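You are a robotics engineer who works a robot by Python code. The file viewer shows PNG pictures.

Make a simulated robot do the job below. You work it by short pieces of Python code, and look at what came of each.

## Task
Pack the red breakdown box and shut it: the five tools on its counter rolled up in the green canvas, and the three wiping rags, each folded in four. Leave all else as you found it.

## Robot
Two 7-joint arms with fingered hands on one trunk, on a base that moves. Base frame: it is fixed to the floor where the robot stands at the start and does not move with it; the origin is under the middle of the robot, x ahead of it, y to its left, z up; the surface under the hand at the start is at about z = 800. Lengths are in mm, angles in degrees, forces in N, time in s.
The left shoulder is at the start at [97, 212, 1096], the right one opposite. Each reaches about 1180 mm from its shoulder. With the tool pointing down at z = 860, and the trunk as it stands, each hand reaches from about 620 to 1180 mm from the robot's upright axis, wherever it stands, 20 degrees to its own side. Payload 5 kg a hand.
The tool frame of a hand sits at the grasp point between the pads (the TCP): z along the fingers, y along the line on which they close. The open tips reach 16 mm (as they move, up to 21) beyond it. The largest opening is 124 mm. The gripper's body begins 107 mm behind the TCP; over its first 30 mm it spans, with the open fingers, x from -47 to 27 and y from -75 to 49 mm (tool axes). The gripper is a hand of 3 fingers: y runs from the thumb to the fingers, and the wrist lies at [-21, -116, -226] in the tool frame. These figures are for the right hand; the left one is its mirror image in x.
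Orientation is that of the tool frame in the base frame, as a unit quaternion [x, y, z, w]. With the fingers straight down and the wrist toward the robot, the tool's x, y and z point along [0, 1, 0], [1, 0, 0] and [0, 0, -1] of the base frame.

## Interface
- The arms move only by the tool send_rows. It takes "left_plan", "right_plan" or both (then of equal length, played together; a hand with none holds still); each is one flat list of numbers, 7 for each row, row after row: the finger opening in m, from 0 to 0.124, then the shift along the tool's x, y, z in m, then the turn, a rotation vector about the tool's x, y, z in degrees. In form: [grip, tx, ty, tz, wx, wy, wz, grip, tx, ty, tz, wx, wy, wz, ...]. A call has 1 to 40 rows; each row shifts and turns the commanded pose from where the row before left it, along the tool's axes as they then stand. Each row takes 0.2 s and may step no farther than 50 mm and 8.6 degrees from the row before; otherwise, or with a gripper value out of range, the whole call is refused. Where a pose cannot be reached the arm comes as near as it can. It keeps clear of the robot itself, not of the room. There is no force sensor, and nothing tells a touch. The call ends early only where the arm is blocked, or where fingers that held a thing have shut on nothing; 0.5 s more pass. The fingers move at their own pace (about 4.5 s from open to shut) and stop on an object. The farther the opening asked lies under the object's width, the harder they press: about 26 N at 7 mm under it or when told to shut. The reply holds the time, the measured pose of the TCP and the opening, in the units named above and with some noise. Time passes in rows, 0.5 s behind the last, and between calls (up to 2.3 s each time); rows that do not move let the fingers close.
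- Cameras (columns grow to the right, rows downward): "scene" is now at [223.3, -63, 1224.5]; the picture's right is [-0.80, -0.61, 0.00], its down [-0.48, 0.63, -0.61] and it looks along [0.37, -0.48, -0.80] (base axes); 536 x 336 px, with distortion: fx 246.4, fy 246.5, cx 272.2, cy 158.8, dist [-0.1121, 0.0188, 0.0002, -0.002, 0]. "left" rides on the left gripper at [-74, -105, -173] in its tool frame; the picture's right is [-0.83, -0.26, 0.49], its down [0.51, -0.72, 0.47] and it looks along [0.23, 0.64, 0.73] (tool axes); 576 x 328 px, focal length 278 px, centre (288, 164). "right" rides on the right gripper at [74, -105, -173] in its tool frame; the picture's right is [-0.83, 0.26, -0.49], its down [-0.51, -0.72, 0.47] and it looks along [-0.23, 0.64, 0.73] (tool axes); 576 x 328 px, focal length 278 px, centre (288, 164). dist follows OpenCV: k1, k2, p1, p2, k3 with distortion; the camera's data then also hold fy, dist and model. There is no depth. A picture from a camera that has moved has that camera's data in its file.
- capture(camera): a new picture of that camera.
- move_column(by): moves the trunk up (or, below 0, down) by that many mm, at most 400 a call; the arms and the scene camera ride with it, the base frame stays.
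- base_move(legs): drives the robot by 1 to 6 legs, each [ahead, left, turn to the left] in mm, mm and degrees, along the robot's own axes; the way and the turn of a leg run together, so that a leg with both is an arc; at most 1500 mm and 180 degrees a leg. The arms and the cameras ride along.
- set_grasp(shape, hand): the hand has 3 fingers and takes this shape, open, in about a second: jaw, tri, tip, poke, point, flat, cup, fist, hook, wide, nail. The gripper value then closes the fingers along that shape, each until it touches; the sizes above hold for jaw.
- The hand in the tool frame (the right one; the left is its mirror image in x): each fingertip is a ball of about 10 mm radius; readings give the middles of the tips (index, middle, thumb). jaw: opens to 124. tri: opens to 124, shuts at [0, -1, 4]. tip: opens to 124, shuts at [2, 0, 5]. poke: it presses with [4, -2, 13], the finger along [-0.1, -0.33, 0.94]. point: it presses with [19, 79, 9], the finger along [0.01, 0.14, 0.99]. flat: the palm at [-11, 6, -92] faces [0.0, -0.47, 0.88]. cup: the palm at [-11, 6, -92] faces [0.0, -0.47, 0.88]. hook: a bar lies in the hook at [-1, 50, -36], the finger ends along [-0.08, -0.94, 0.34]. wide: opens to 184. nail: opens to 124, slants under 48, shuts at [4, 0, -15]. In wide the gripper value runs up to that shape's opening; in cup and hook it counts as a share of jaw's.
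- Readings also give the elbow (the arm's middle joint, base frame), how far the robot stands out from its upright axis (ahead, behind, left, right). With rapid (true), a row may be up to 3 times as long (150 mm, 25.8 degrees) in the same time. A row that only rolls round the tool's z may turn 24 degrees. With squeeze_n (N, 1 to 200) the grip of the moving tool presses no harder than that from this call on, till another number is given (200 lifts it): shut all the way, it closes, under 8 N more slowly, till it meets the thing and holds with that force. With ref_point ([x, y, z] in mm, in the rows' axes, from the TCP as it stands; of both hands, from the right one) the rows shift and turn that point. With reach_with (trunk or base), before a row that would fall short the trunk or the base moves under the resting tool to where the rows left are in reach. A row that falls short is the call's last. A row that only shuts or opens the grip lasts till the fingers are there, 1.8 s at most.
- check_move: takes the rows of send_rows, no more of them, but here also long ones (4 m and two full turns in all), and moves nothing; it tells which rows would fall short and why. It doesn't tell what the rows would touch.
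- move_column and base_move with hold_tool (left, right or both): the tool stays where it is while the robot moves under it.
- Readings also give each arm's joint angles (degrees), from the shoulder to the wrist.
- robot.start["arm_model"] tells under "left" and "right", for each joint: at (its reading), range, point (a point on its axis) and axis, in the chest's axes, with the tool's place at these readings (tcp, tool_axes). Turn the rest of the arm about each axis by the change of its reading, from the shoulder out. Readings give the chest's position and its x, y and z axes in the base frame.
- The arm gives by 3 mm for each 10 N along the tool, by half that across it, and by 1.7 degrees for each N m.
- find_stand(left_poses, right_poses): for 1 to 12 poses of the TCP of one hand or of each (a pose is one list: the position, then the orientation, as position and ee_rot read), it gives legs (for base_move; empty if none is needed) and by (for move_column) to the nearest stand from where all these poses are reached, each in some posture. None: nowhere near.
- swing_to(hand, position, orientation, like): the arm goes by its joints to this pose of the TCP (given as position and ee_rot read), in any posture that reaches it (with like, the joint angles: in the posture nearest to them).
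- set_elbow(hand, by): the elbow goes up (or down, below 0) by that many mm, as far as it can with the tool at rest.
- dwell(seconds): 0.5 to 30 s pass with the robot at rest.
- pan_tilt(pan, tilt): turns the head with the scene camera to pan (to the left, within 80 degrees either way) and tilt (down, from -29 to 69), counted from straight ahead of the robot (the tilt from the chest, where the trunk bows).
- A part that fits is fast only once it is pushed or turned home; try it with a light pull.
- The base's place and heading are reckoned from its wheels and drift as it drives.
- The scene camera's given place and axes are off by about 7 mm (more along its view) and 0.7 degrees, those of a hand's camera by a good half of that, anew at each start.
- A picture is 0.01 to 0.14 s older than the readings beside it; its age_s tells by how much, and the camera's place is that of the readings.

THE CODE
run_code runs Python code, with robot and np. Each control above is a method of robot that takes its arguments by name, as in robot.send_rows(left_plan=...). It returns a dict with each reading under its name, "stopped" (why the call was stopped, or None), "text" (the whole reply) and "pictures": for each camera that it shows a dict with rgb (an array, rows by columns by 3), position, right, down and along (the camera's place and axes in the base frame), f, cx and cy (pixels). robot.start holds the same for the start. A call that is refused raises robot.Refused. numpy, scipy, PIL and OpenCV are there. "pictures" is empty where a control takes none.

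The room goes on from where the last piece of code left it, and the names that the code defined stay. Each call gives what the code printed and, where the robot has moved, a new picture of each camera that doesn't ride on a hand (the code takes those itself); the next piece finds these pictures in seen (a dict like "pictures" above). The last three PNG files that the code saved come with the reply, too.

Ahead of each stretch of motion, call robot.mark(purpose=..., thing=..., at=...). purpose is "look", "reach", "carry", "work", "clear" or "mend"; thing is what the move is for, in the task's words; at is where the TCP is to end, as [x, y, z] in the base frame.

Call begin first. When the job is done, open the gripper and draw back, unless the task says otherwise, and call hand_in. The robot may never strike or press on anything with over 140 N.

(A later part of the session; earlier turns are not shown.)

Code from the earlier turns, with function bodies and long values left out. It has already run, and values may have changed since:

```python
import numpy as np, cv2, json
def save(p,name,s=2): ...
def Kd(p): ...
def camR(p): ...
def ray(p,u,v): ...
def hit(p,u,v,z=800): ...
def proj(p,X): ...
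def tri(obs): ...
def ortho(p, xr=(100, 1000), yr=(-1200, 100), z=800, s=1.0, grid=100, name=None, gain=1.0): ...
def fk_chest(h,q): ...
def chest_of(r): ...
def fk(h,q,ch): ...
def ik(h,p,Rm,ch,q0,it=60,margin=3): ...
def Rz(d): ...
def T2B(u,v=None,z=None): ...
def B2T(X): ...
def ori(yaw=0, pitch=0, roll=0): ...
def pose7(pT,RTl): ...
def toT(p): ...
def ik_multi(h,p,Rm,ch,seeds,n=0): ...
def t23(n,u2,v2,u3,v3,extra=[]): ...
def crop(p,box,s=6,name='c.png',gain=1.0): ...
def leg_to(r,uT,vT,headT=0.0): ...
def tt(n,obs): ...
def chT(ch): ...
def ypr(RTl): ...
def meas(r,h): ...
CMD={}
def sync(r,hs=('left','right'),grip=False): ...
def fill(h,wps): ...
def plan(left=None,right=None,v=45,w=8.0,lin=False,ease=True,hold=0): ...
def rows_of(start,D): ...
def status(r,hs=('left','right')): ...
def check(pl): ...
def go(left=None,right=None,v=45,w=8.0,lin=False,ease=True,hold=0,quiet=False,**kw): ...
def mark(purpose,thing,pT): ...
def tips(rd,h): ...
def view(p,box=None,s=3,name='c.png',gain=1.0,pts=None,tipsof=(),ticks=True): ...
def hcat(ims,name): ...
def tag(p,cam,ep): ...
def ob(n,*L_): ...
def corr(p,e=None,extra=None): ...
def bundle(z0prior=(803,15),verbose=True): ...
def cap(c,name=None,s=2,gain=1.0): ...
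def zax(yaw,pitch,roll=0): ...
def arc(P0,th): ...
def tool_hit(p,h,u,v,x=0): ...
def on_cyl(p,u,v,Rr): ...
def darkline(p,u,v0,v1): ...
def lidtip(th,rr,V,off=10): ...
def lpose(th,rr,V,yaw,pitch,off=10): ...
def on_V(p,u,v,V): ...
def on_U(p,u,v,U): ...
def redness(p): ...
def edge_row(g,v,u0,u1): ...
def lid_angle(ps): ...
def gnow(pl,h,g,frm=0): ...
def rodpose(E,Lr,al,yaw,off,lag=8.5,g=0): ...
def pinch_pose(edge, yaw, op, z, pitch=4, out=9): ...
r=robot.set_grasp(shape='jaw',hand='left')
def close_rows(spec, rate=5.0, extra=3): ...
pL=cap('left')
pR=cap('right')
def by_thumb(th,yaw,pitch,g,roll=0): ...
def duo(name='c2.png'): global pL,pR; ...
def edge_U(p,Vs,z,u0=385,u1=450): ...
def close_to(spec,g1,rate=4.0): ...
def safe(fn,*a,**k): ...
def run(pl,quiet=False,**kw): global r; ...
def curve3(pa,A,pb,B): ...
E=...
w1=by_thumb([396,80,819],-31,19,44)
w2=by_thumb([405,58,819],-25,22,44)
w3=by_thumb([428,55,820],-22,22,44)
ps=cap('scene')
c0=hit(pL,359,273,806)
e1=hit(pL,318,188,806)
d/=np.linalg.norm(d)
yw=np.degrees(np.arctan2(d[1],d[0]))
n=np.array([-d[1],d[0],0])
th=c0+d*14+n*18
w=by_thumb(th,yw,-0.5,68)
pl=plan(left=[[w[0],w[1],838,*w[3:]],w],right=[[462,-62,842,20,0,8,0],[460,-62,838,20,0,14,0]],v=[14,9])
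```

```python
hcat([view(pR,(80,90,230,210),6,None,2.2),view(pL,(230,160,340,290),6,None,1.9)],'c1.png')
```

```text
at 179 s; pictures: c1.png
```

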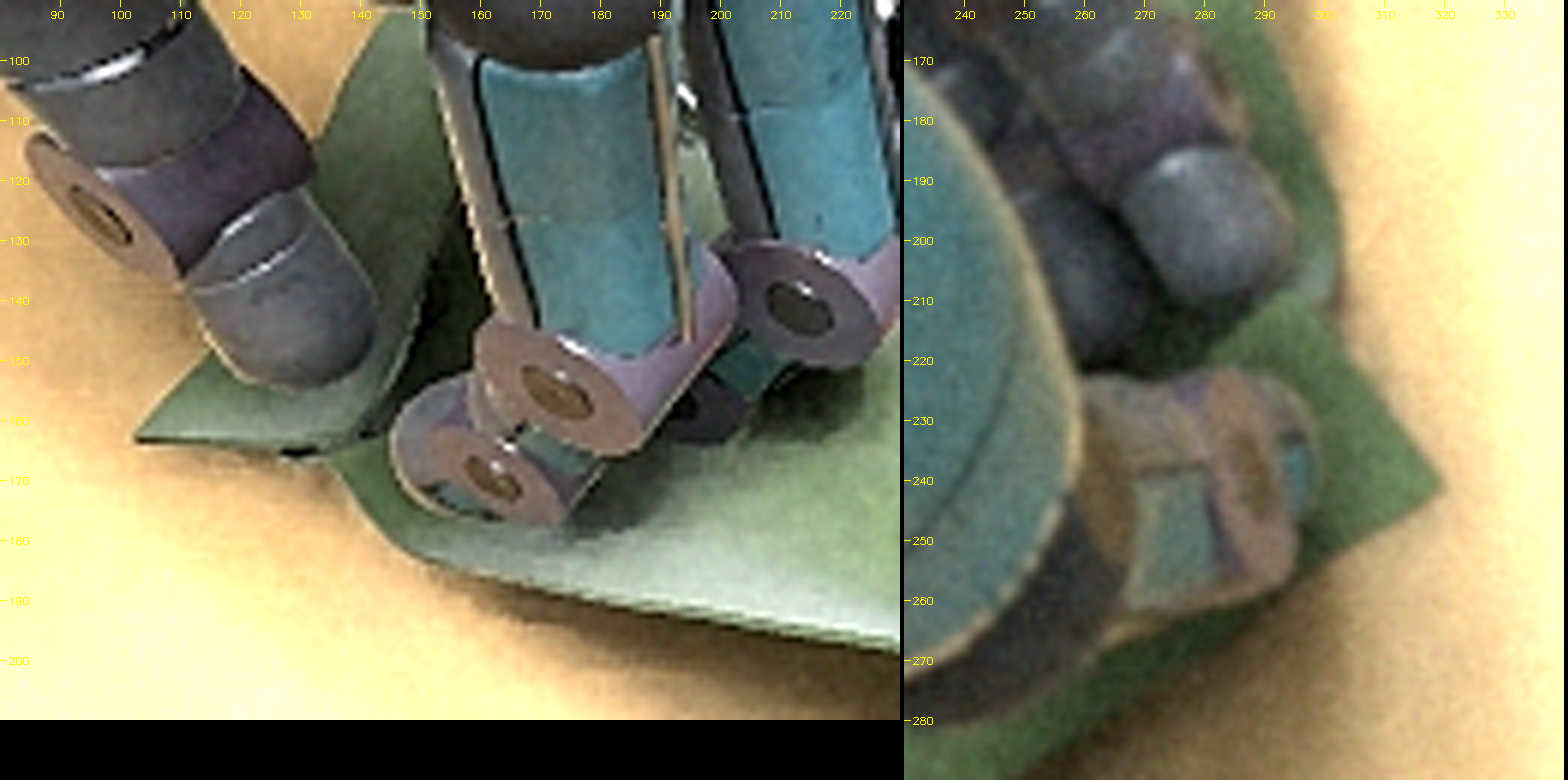

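```python
safe(run,close_to({'left':(0.6,-2,0)},0,rate=5),squeeze_n=25)
safe(go,left=[[None]*6+[0]],hold=1); print(r['left_fingertips'])
duo('c1.png')
c=CMD['left']
safe(go,left=[[c[0]+5,c[1]+8,838,c[3]+5,2,0,0]],v=8); print(r['left_fingertips'])
duo('c2.png')
```

```text
left at [444.3, 58.0, 817.2, -72.6, -0.5, 0.2, 9.6] err [-0.3, 0.6, 5.8, 0.2, 0.0, 0.2] q [88, 68, -90, 126, 80, -41, -22] elb [177.0, 515.0, 1165.0]
left at [444.5, 57.5, 817.9, -72.6, -0.4, 0.2, 5.6] err [-0.1, 0.1, 6.5, 0.2, 0.1, 0.2] q [88, 68, -90, 126, 80, -41, -22] elb [177.0, 515.0, 1165.0]
[[-8.1, 8.9, 3.7], [15.1, 9.4, 1.9], [-0.2, -7.0, 2.7]]
left at [449.9, 66.4, 839.2, -67.9, 1.9, -0.1, 3.3] err [0.3, 1.0, 1.2, -0.1, -0.1, -0.1] q [88, 71, -88, 127, 80, -39, -18] elb [158.0, 524.0, 1176.0]
[[-8.8, 8.8, 3.8], [15.3, 8.3, 2.6], [-0.3, -6.7, 1.5]]
at 183 s; pictures: scene, c1.png, c2.png
```

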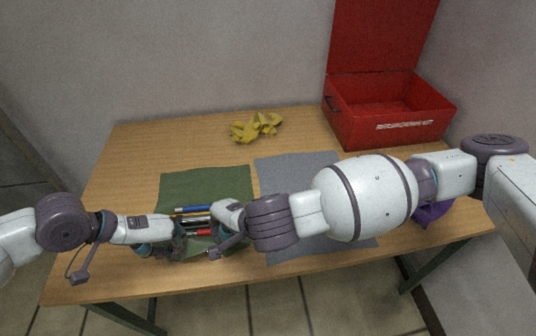

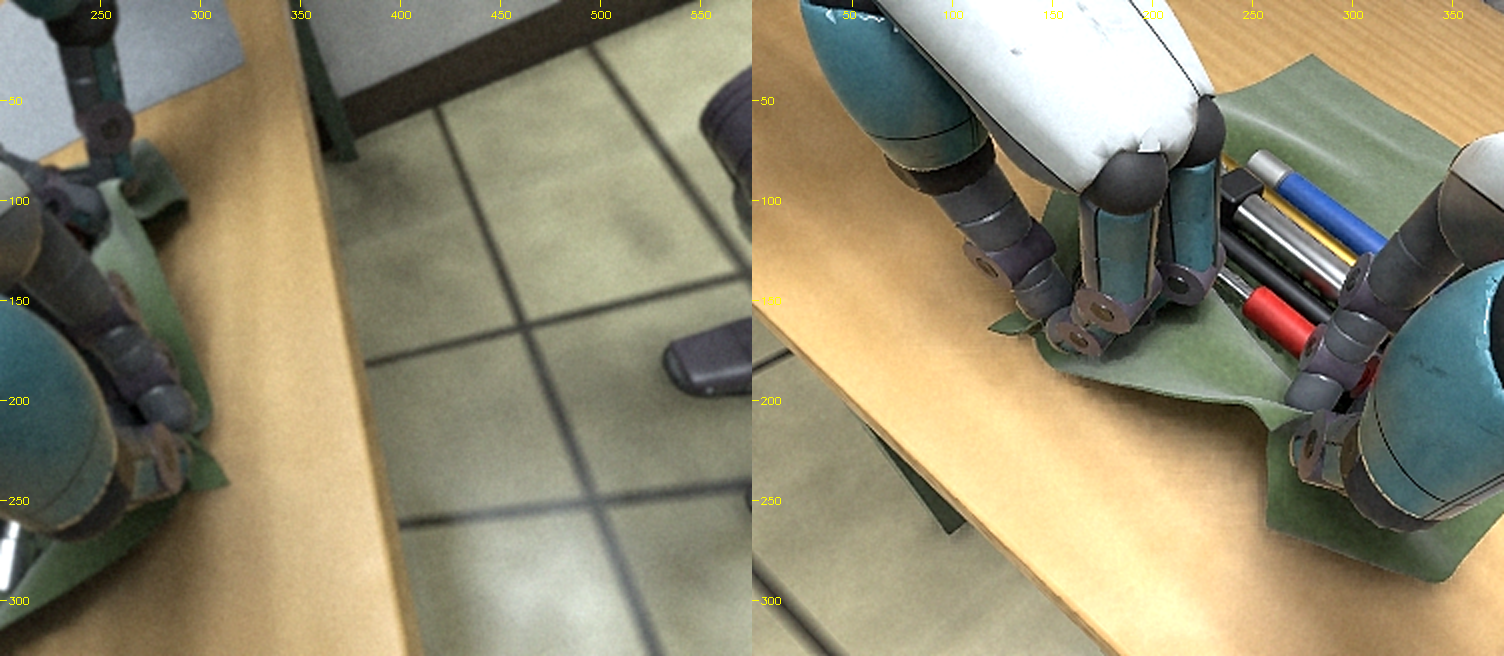

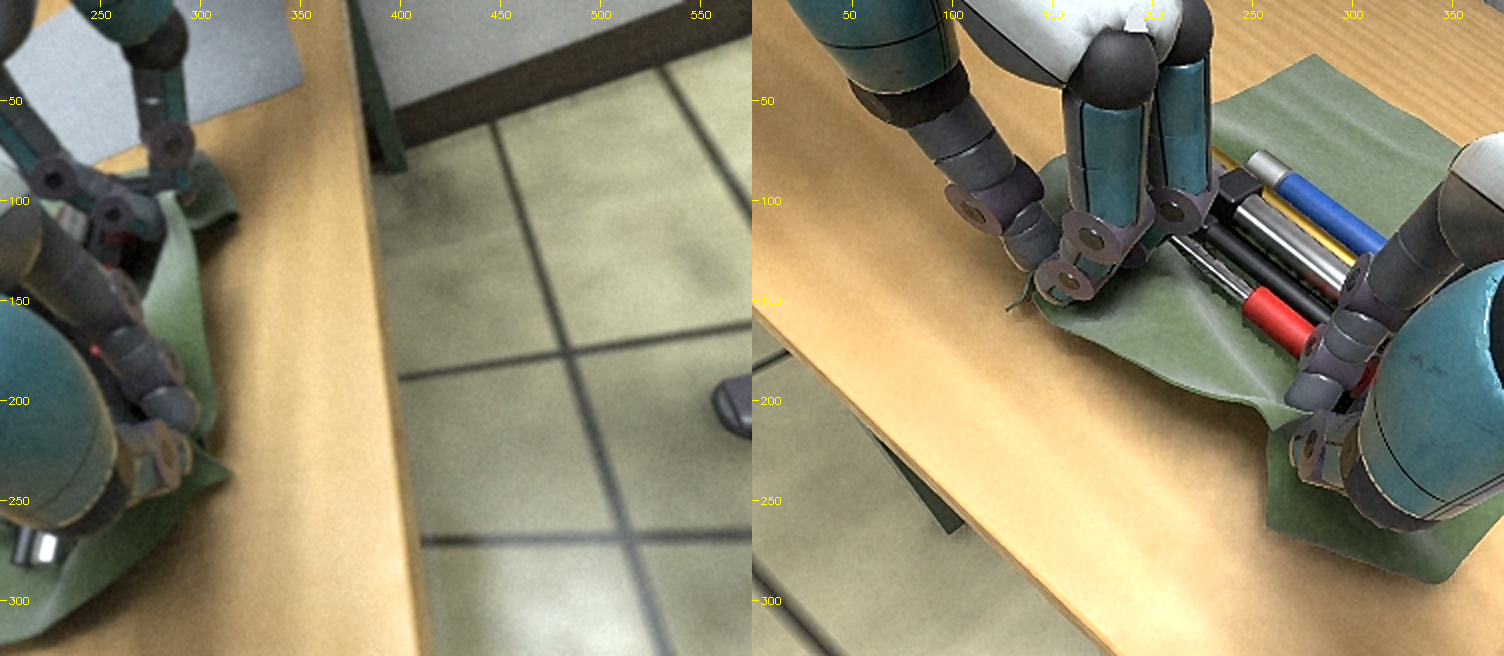

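```python
mark('work','green canvas over the tools',[490,100,875])
safe(go,left=[[462,80,855,-62,2,0,0],[478,98,868,-55,2,0,0]],right=[[468,-62,856,18,0,10,0],[480,-62,872,16,0,8,0]],v=9); print(r['left_fingertips'],r['right_fingertips'])
duo('c2.png'); ps=cap('scene'); view(ps,(100,150,300,310),6,'c1.png',1.4);
```

```text
left at [478.4, 98.1, 869.2, -54.9, 2.1, 0.3, 1.0] err [0.4, 0.1, 1.2, 0.1, 0.1, 0.3] q [88, 74, -85, 128, 73, -39, -3] elb [137.0, 533.0, 1191.0]
right at [480.0, -61.8, 872.7, 16.0, 0.2, 7.7, 3.6] err [0.0, 0.2, 0.7, 0.0, 0.2, -0.3] q [94, 37, -94, 132, 29, -79, 90] elb [421.0, -584.0, 1114.0]
[[-9.8, 8.0, 4.1], [15.6, 8.7, 3.3], [2.2, -3.8, 1.0]] [[9.8, 10.8, 3.8], [-14.6, 8.1, 3.1], [0.6, -5.8, 0.4]]
at 185 s; pictures: scene, c2.png, c1.png
```

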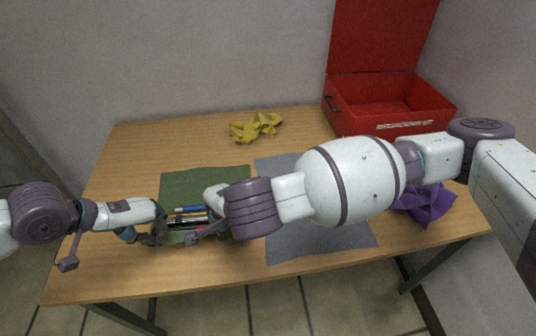

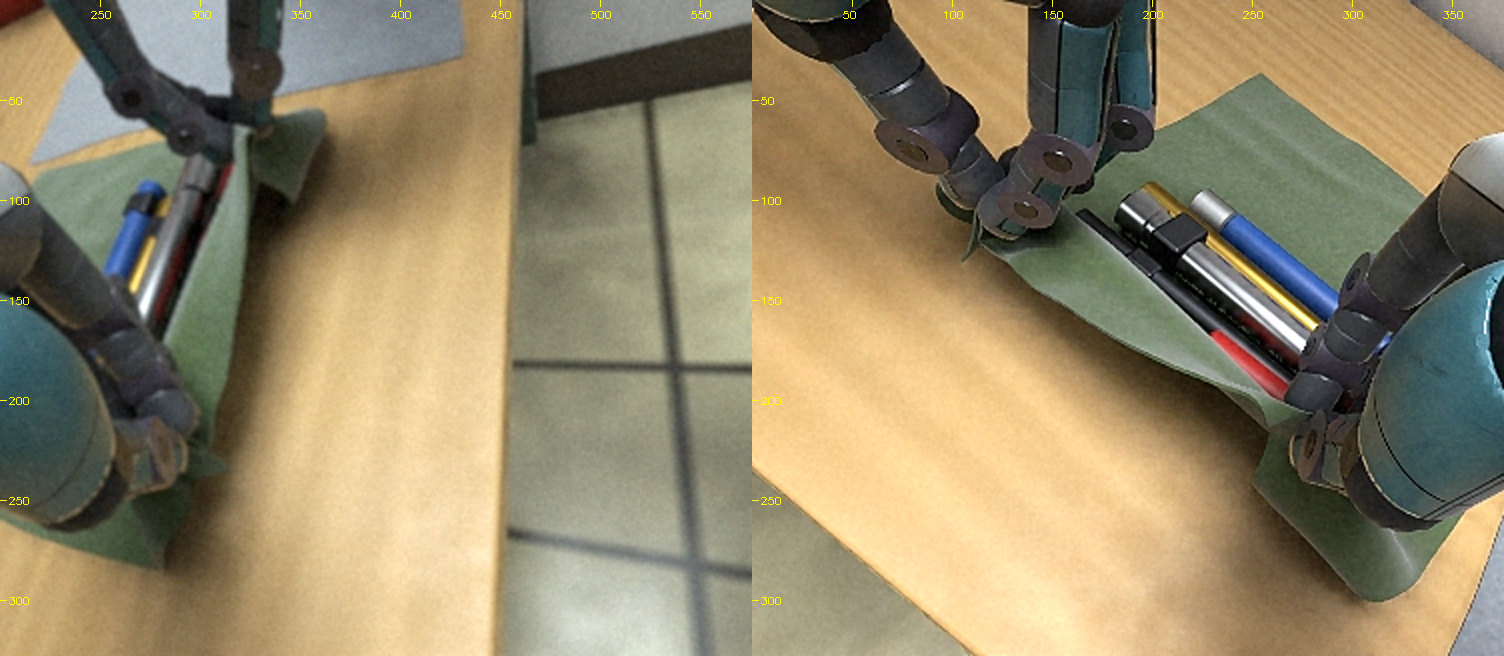

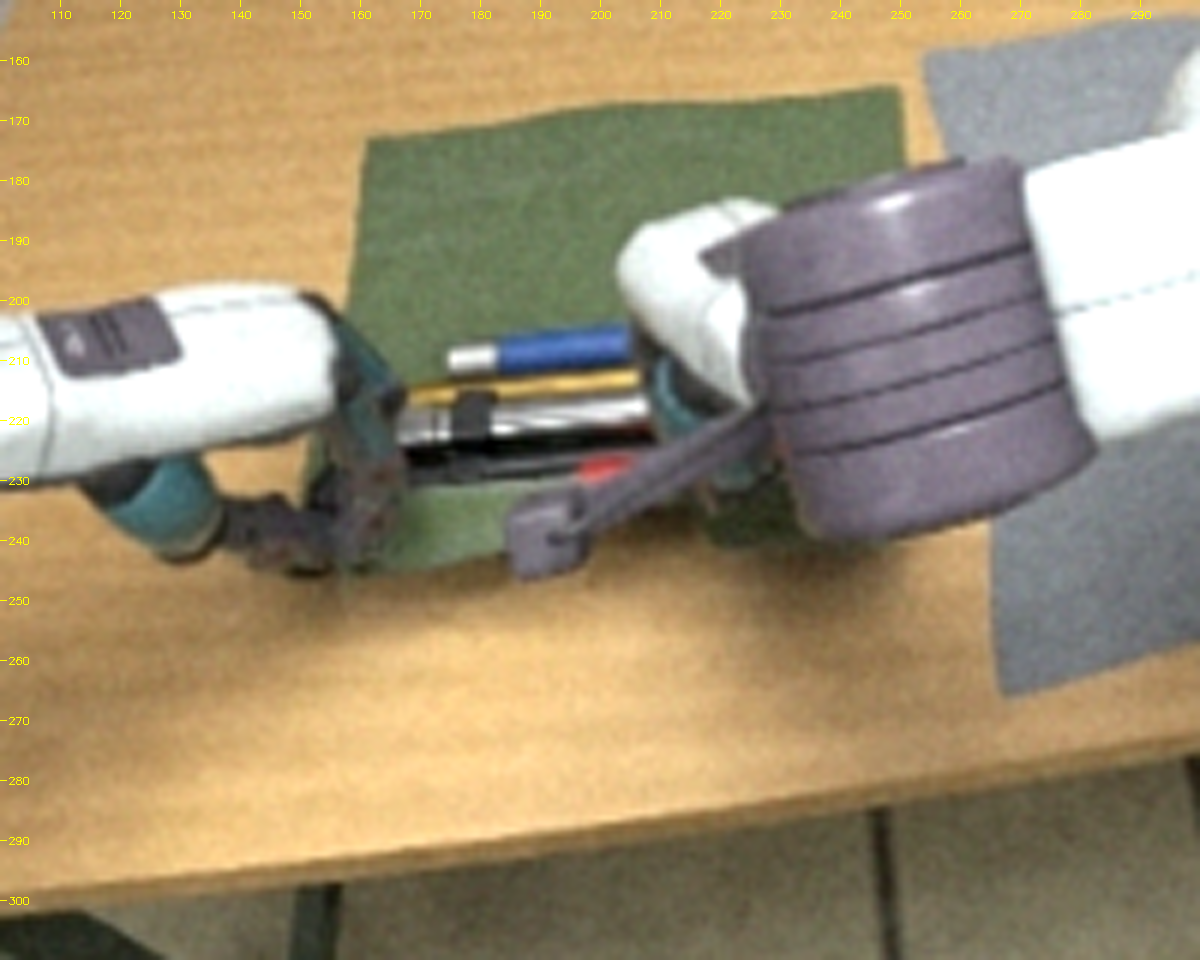

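```python
safe(go,left=[[505,96,880,-50,0,0,0],[540,95,884,-46,-2,0,0]],right=[[505,-62,882,15,-2,6,0],[539,-62,884,14,-5,5,0]],v=9); print(r['left_fingertips'],r['right_fingertips'])
duo('c2.png'); ps=cap('scene'); view(ps,(100,150,300,310),6,'c1.png',1.4);
```

```text
left at [539.5, 95.3, 885.1, -46.1, -1.8, 0.2, 0.7] err [-0.5, 0.3, 1.1, -0.1, 0.2, 0.2] q [92, 68, -84, 123, 69, -47, 9] elb [188.0, 514.0, 1183.0]
right at [538.8, -62.0, 884.6, 14.2, -4.9, 4.9, 3.6] err [-0.2, -0.0, 0.6, 0.2, 0.1, -0.1] q [98, 34, -91, 124, 41, -79, 83] elb [439.0, -567.0, 1138.0]
[[-7.8, 7.3, 4.3], [15.7, 8.9, 4.4], [2.2, -3.8, 1.0]] [[9.8, 10.8, 3.8], [-14.6, 8.1, 3.1], [0.6, -5.8, 0.4]]
at 188 s; pictures: scene, c2.png, c1.png
```

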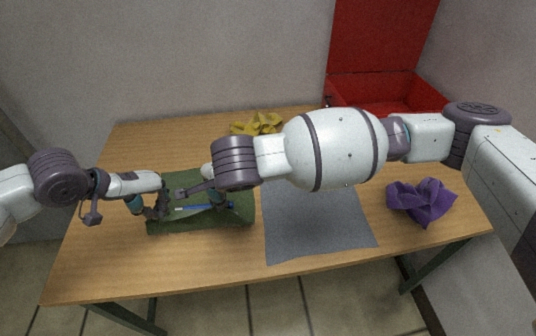

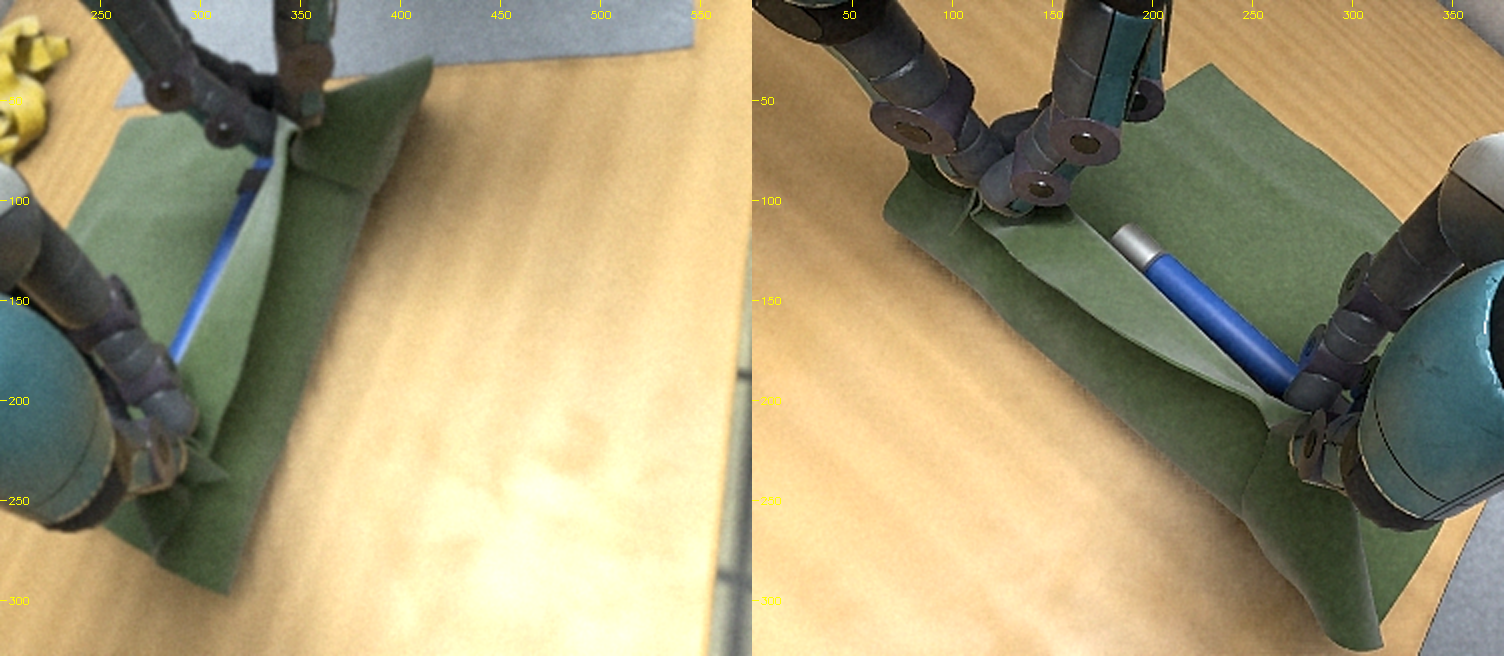

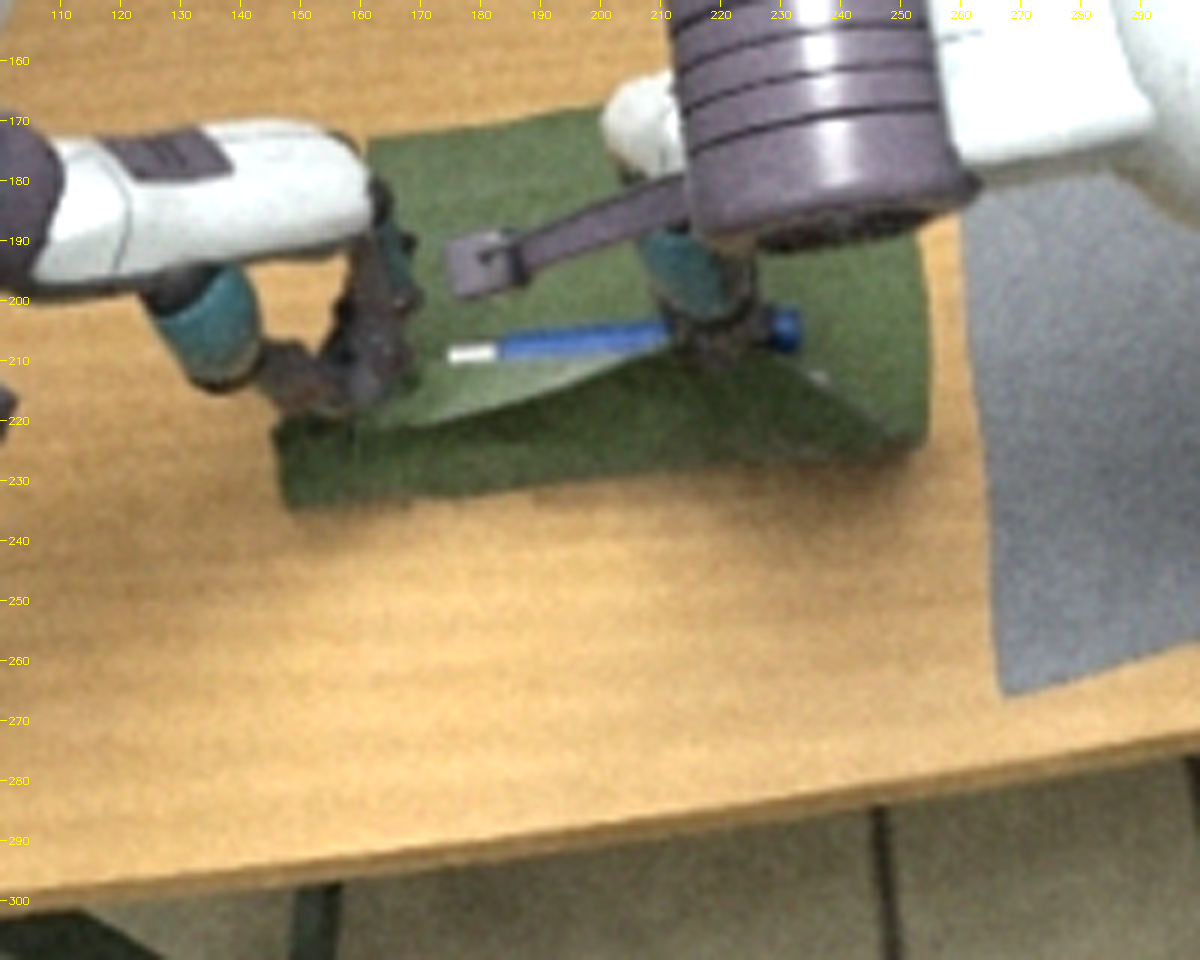

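```python
safe(go,left=[[575,96,874,-42,-8,0,0],[608,98,848,-38,-14,0,0]],right=[[574,-63,874,12,-12,4,0],[606,-64,848,10,-20,3,0]],v=9); print(r['left_fingertips'],r['right_fingertips'])
duo('c2.png'); ps=cap('scene'); view(ps,(100,130,300,290),6,'c1.png',1.4);
```

```text
left at [607.5, 96.0, 849.5, -38.3, -13.9, -0.0, 0.7] err [-0.5, -2.0, 1.5, -0.3, 0.1, -0.0] q [95, 56, -85, 109, 70, -60, 14] elb [272.0, 466.0, 1163.0]
right at [606.2, -62.8, 849.6, 10.2, -19.5, 2.8, 3.6] err [0.2, 1.2, 1.6, 0.2, 0.5, -0.2] q [99, 29, -90, 104, 59, -77, 72] elb [461.0, -527.0, 1142.0]
[[-7.8, 7.3, 4.3], [15.6, 9.7, 4.8], [2.2, -3.8, 1.0]] [[9.8, 10.8, 3.8], [-14.6, 8.1, 3.1], [0.1, -5.3, 0.6]]
at 192 s; pictures: scene, c2.png, c1.png
```

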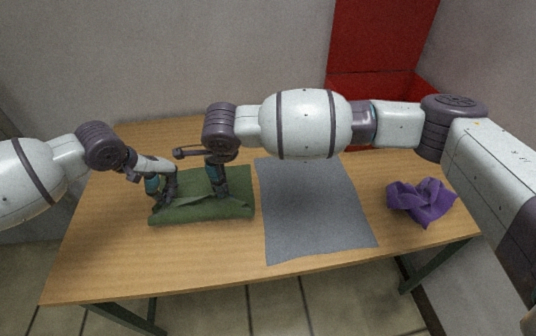

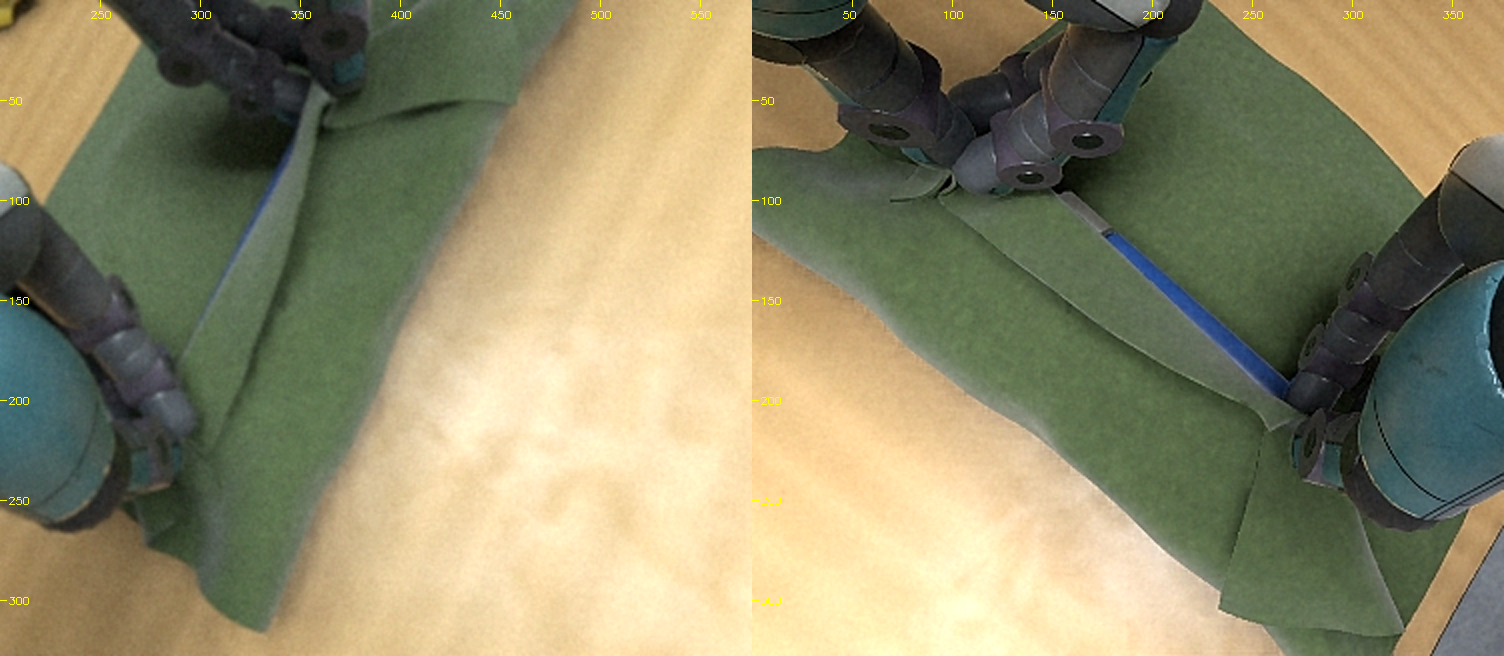

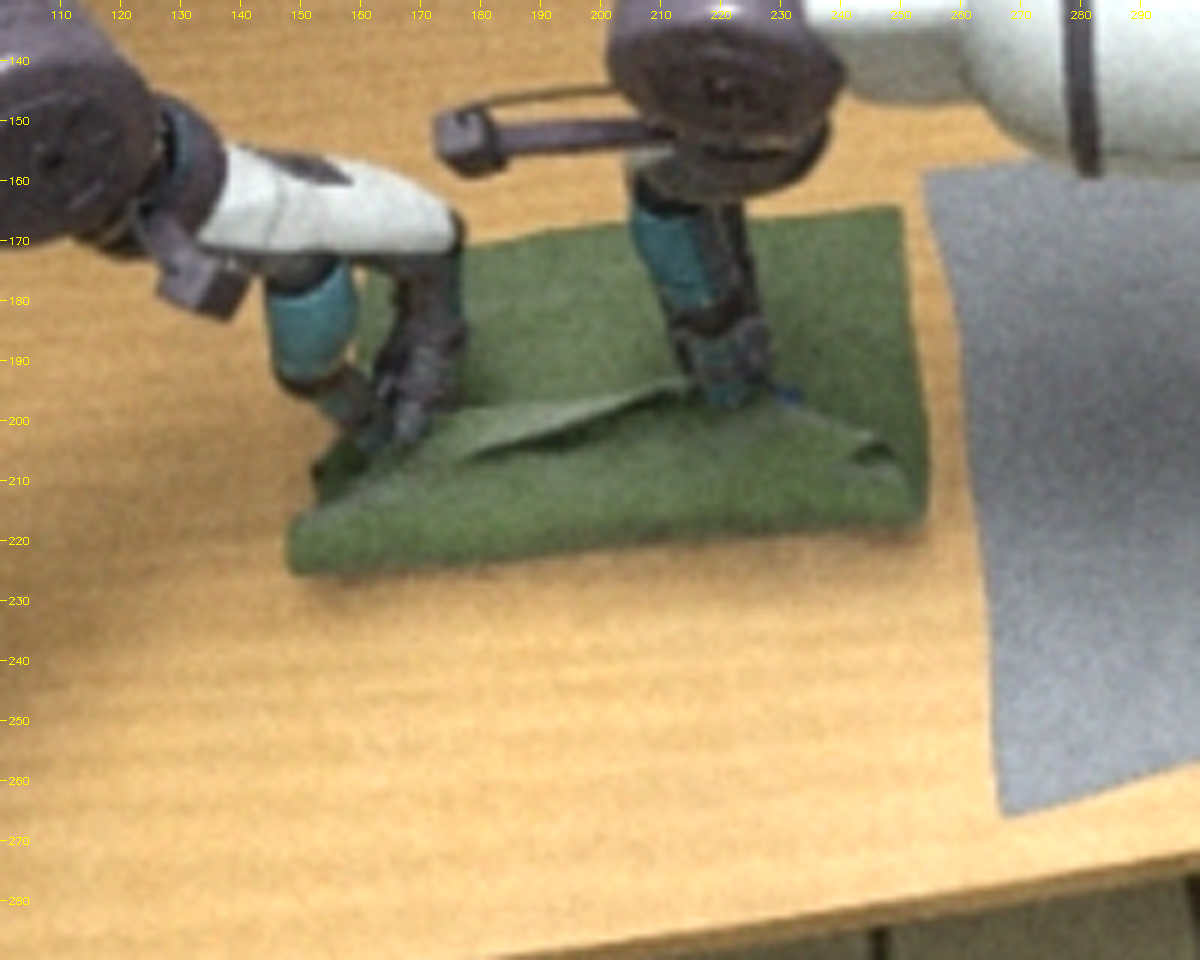

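```python
print('blue far',[hit(pR,u,v,815).round(0).tolist() for u,v in ((160,96),(180,115),(266,188))],[hit(pL,u,v,818).round(0).tolist() for u,v in ((340,77),(310,135))])
print('fold near',[hit(pR,u,v,812).round(0).tolist() for u,v in ((20,130),(130,210),(230,290))],[hit(pL,u,v,815).round(0).tolist() for u,v in ((332,315),(390,180),(457,52))])
print('far edge',[hit(ps,u,v,802).round(0).tolist() for u,v in ((180,170),(250,164.5))])
ortho(ps,xr=(450,800),yr=(-200,200),z=820,s=2.4,grid=50,name='o1.png',gain=1.4);
```

```text
blue far [[627.0, 75.0, 815.0], [625.0, 53.0, 815.0], [623.0, -41.0, 815.0]] [[628.0, -43.0, 818.0], [630.0, 18.0, 818.0]]
fold near [[545.0, 120.0, 812.0], [545.0, 29.0, 812.0], [542.0, -68.0, 812.0]] [[551.0, 142.0, 815.0], [551.0, 31.0, 815.0], [543.0, -85.0, 815.0]]
far edge [[764.0, 79.0, 802.0], [751.0, -159.0, 802.0]]
at 192 s; pictures: o1.png
```

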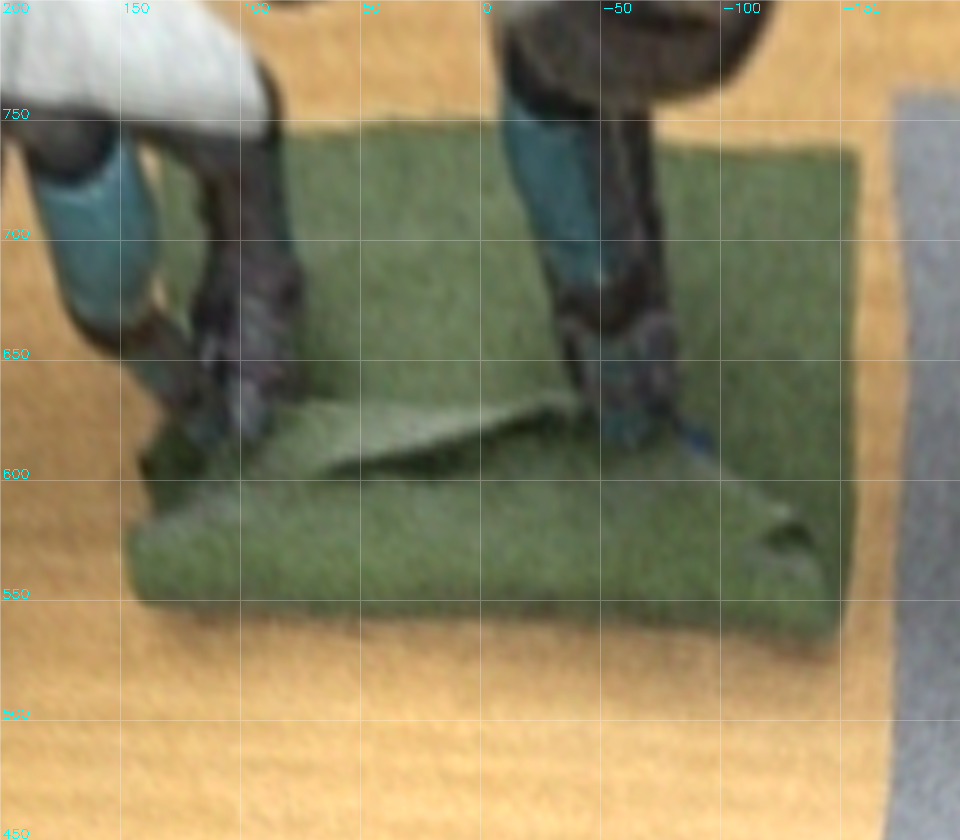

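```python
safe(go,left=[[624,95,846,-45,-14,0,0]],right=[[624,-61,848,55,-15,-14,0]],v=9,w=7)
duo('c1.png')
mark('clear','green canvas',[660,-70,890])
safe(go,left=[[626,96,848,-45,-14,0,14],[640,102,856,-45,-12,0,24],[655,110,890,-35,-5,0,40]],right=[[626,-62,850,55,-15,-14,16],[640,-68,858,55,-12,-12,26],[655,-80,890,40,-5,-5,40]],v=[1.2,5,14])
duo('c2.png'); ps=cap('scene'); view(ps,(100,130,300,290),6,'c3.png',1.4);
```

```text
left at [623.8, 94.1, 847.9, -45.1, -13.8, 0.1, 0.7] err [-0.2, -0.9, 1.9, -0.1, 0.2, 0.1] q [96, 54, -85, 106, 74, -59, 4] elb [285.0, 457.0, 1162.0]
right at [624.1, -59.9, 850.1, 54.6, -14.8, -14.5, 3.6] err [0.1, 1.1, 2.1, -0.4, 0.2, -0.5] q [105, 27, -98, 106, 53, -68, 33] elb [476.0, -508.0, 1178.0]
left at [655.0, 111.3, 891.3, -35.1, -5.1, 0.3, 38.9] err [-0.0, 1.3, 1.3, -0.1, -0.1, 0.3] q [96, 58, -82, 108, 70, -54, 14] elb [260.0, 476.0, 1174.0]
right at [655.3, -80.8, 890.8, 39.9, -5.0, -5.3, 39.6] err [0.3, -0.8, 0.8, -0.1, 0.0, -0.3] q [103, 34, -92, 108, 52, -63, 43] elb [452.0, -562.0, 1176.0]
at 197 s; pictures: scene, c1.png, c2.png, c3.png
```

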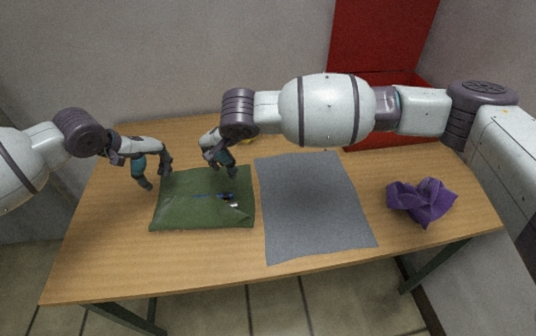

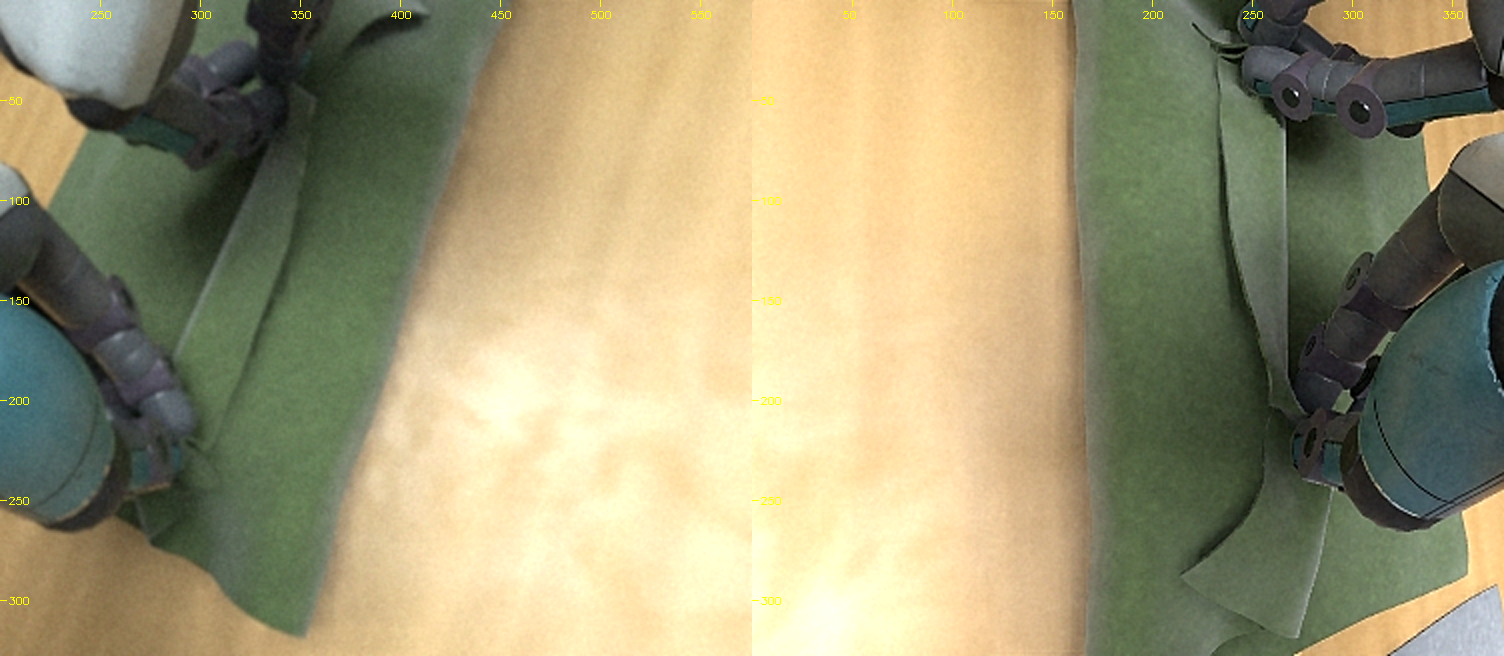

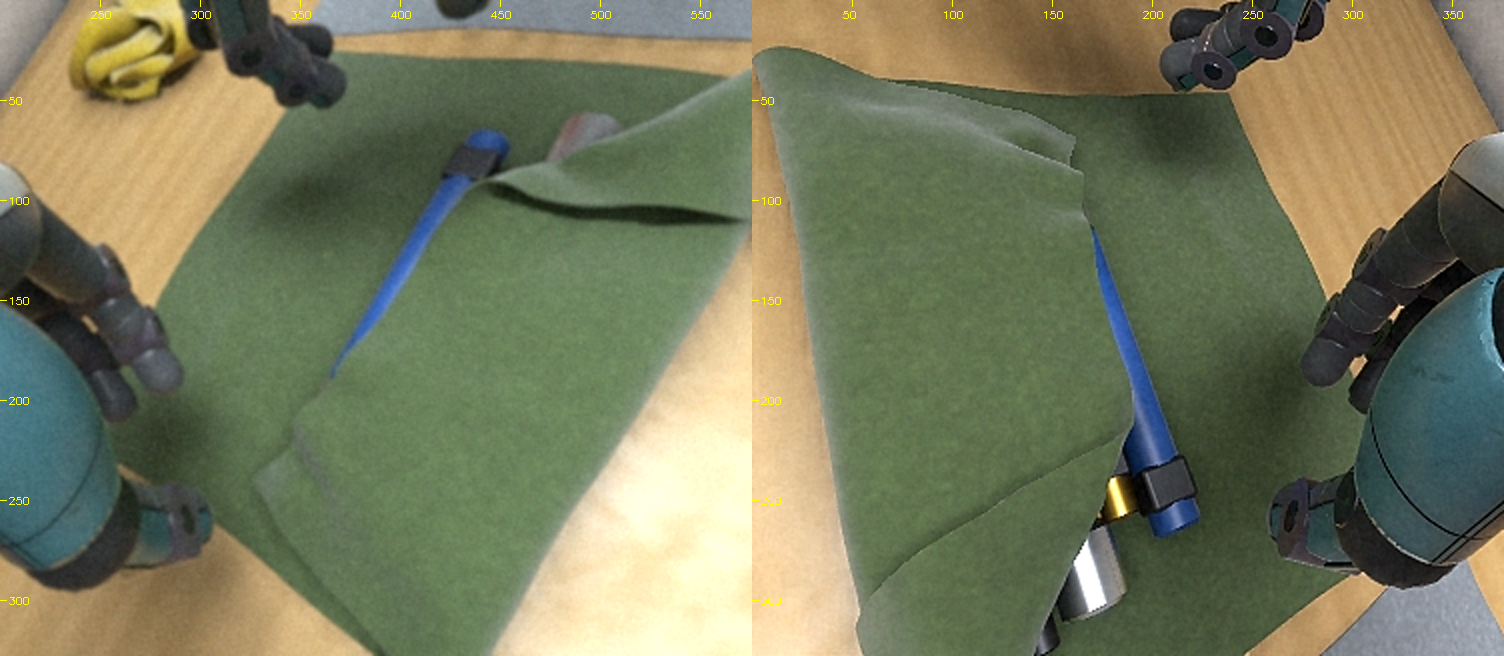

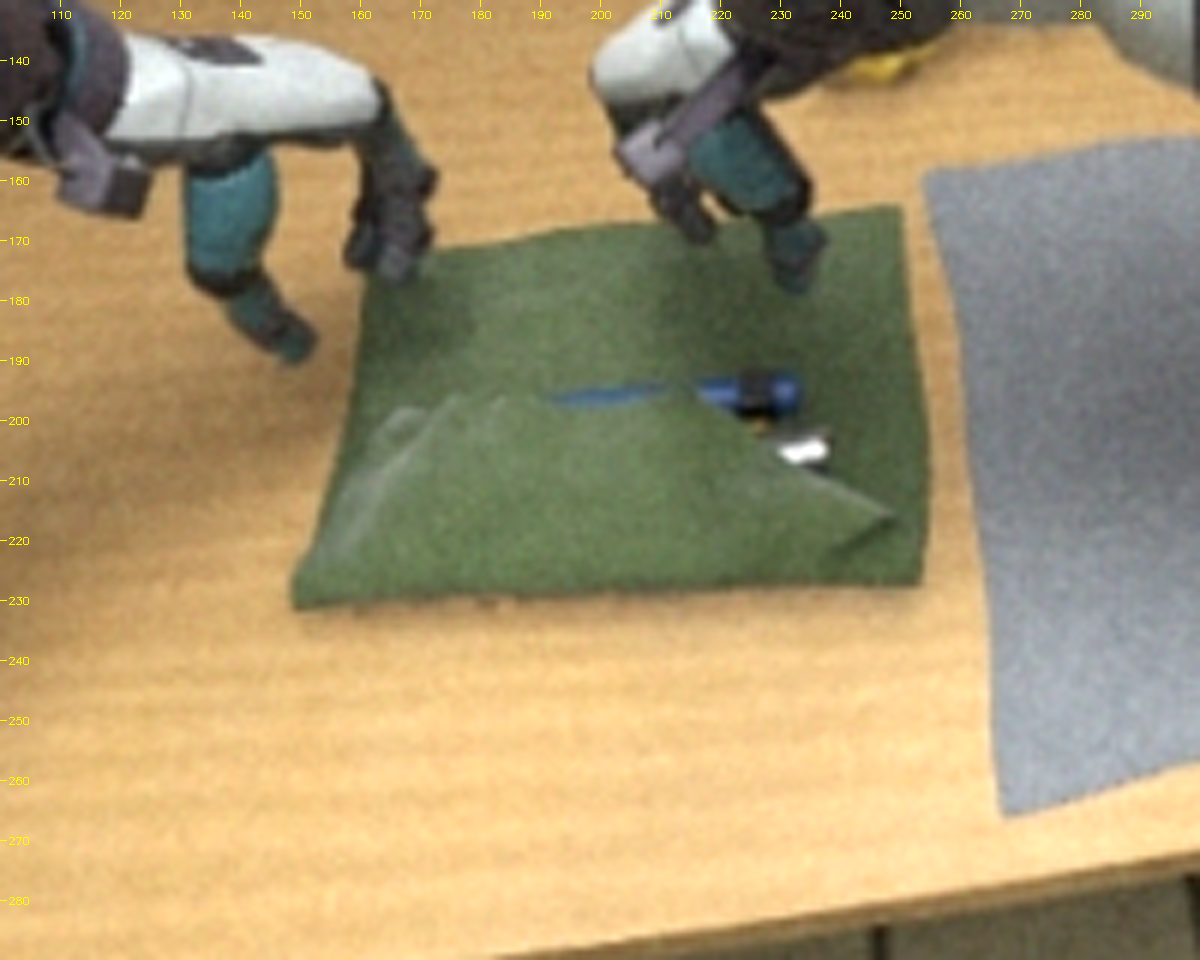

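```python
view(pR,(0,0,330,328),3.2,'c1.png',1.7); view(pL,(250,0,576,328),3.2,'c2.png',1.4)
print('ear root',tri([(pR,188,215),(pL,440,92),(ps,215,196)]))
print('ear tip',tri([(pR,54,303),(pL,580,110)]), tri([(pR,54,303),(ps,238,223)]))
print('blue end',tri([(pR,211,257),(pL,444,72),(ps,232,195)]))
print('silver end',tri([(pR,172,300),(ps,237,205)]))
ortho(ps,xr=(450,800),yr=(-200,200),z=818,s=2.4,grid=50,name='o1.png',gain=1.5);
```

```text
ear root (array([604.19116565, -48.71933521, 846.34387479]), [1.4, 2.7, 2.2])
ear tip (array([517.69600363, -69.50384781, 824.10285761]), [0.9, 0.9]) (array([518.07104814, -87.12591436, 823.4748918 ]), [17.7, 17.7])
blue end (array([619.24187224, -90.3349298 , 818.66507306]), [3.8, 1.9, 2.8])
silver end (array([ 578.67732369, -104.13796214,  821.29759143]), [1.8, 1.8])
at 197 s; pictures: c1.png, c2.png, o1.png
```

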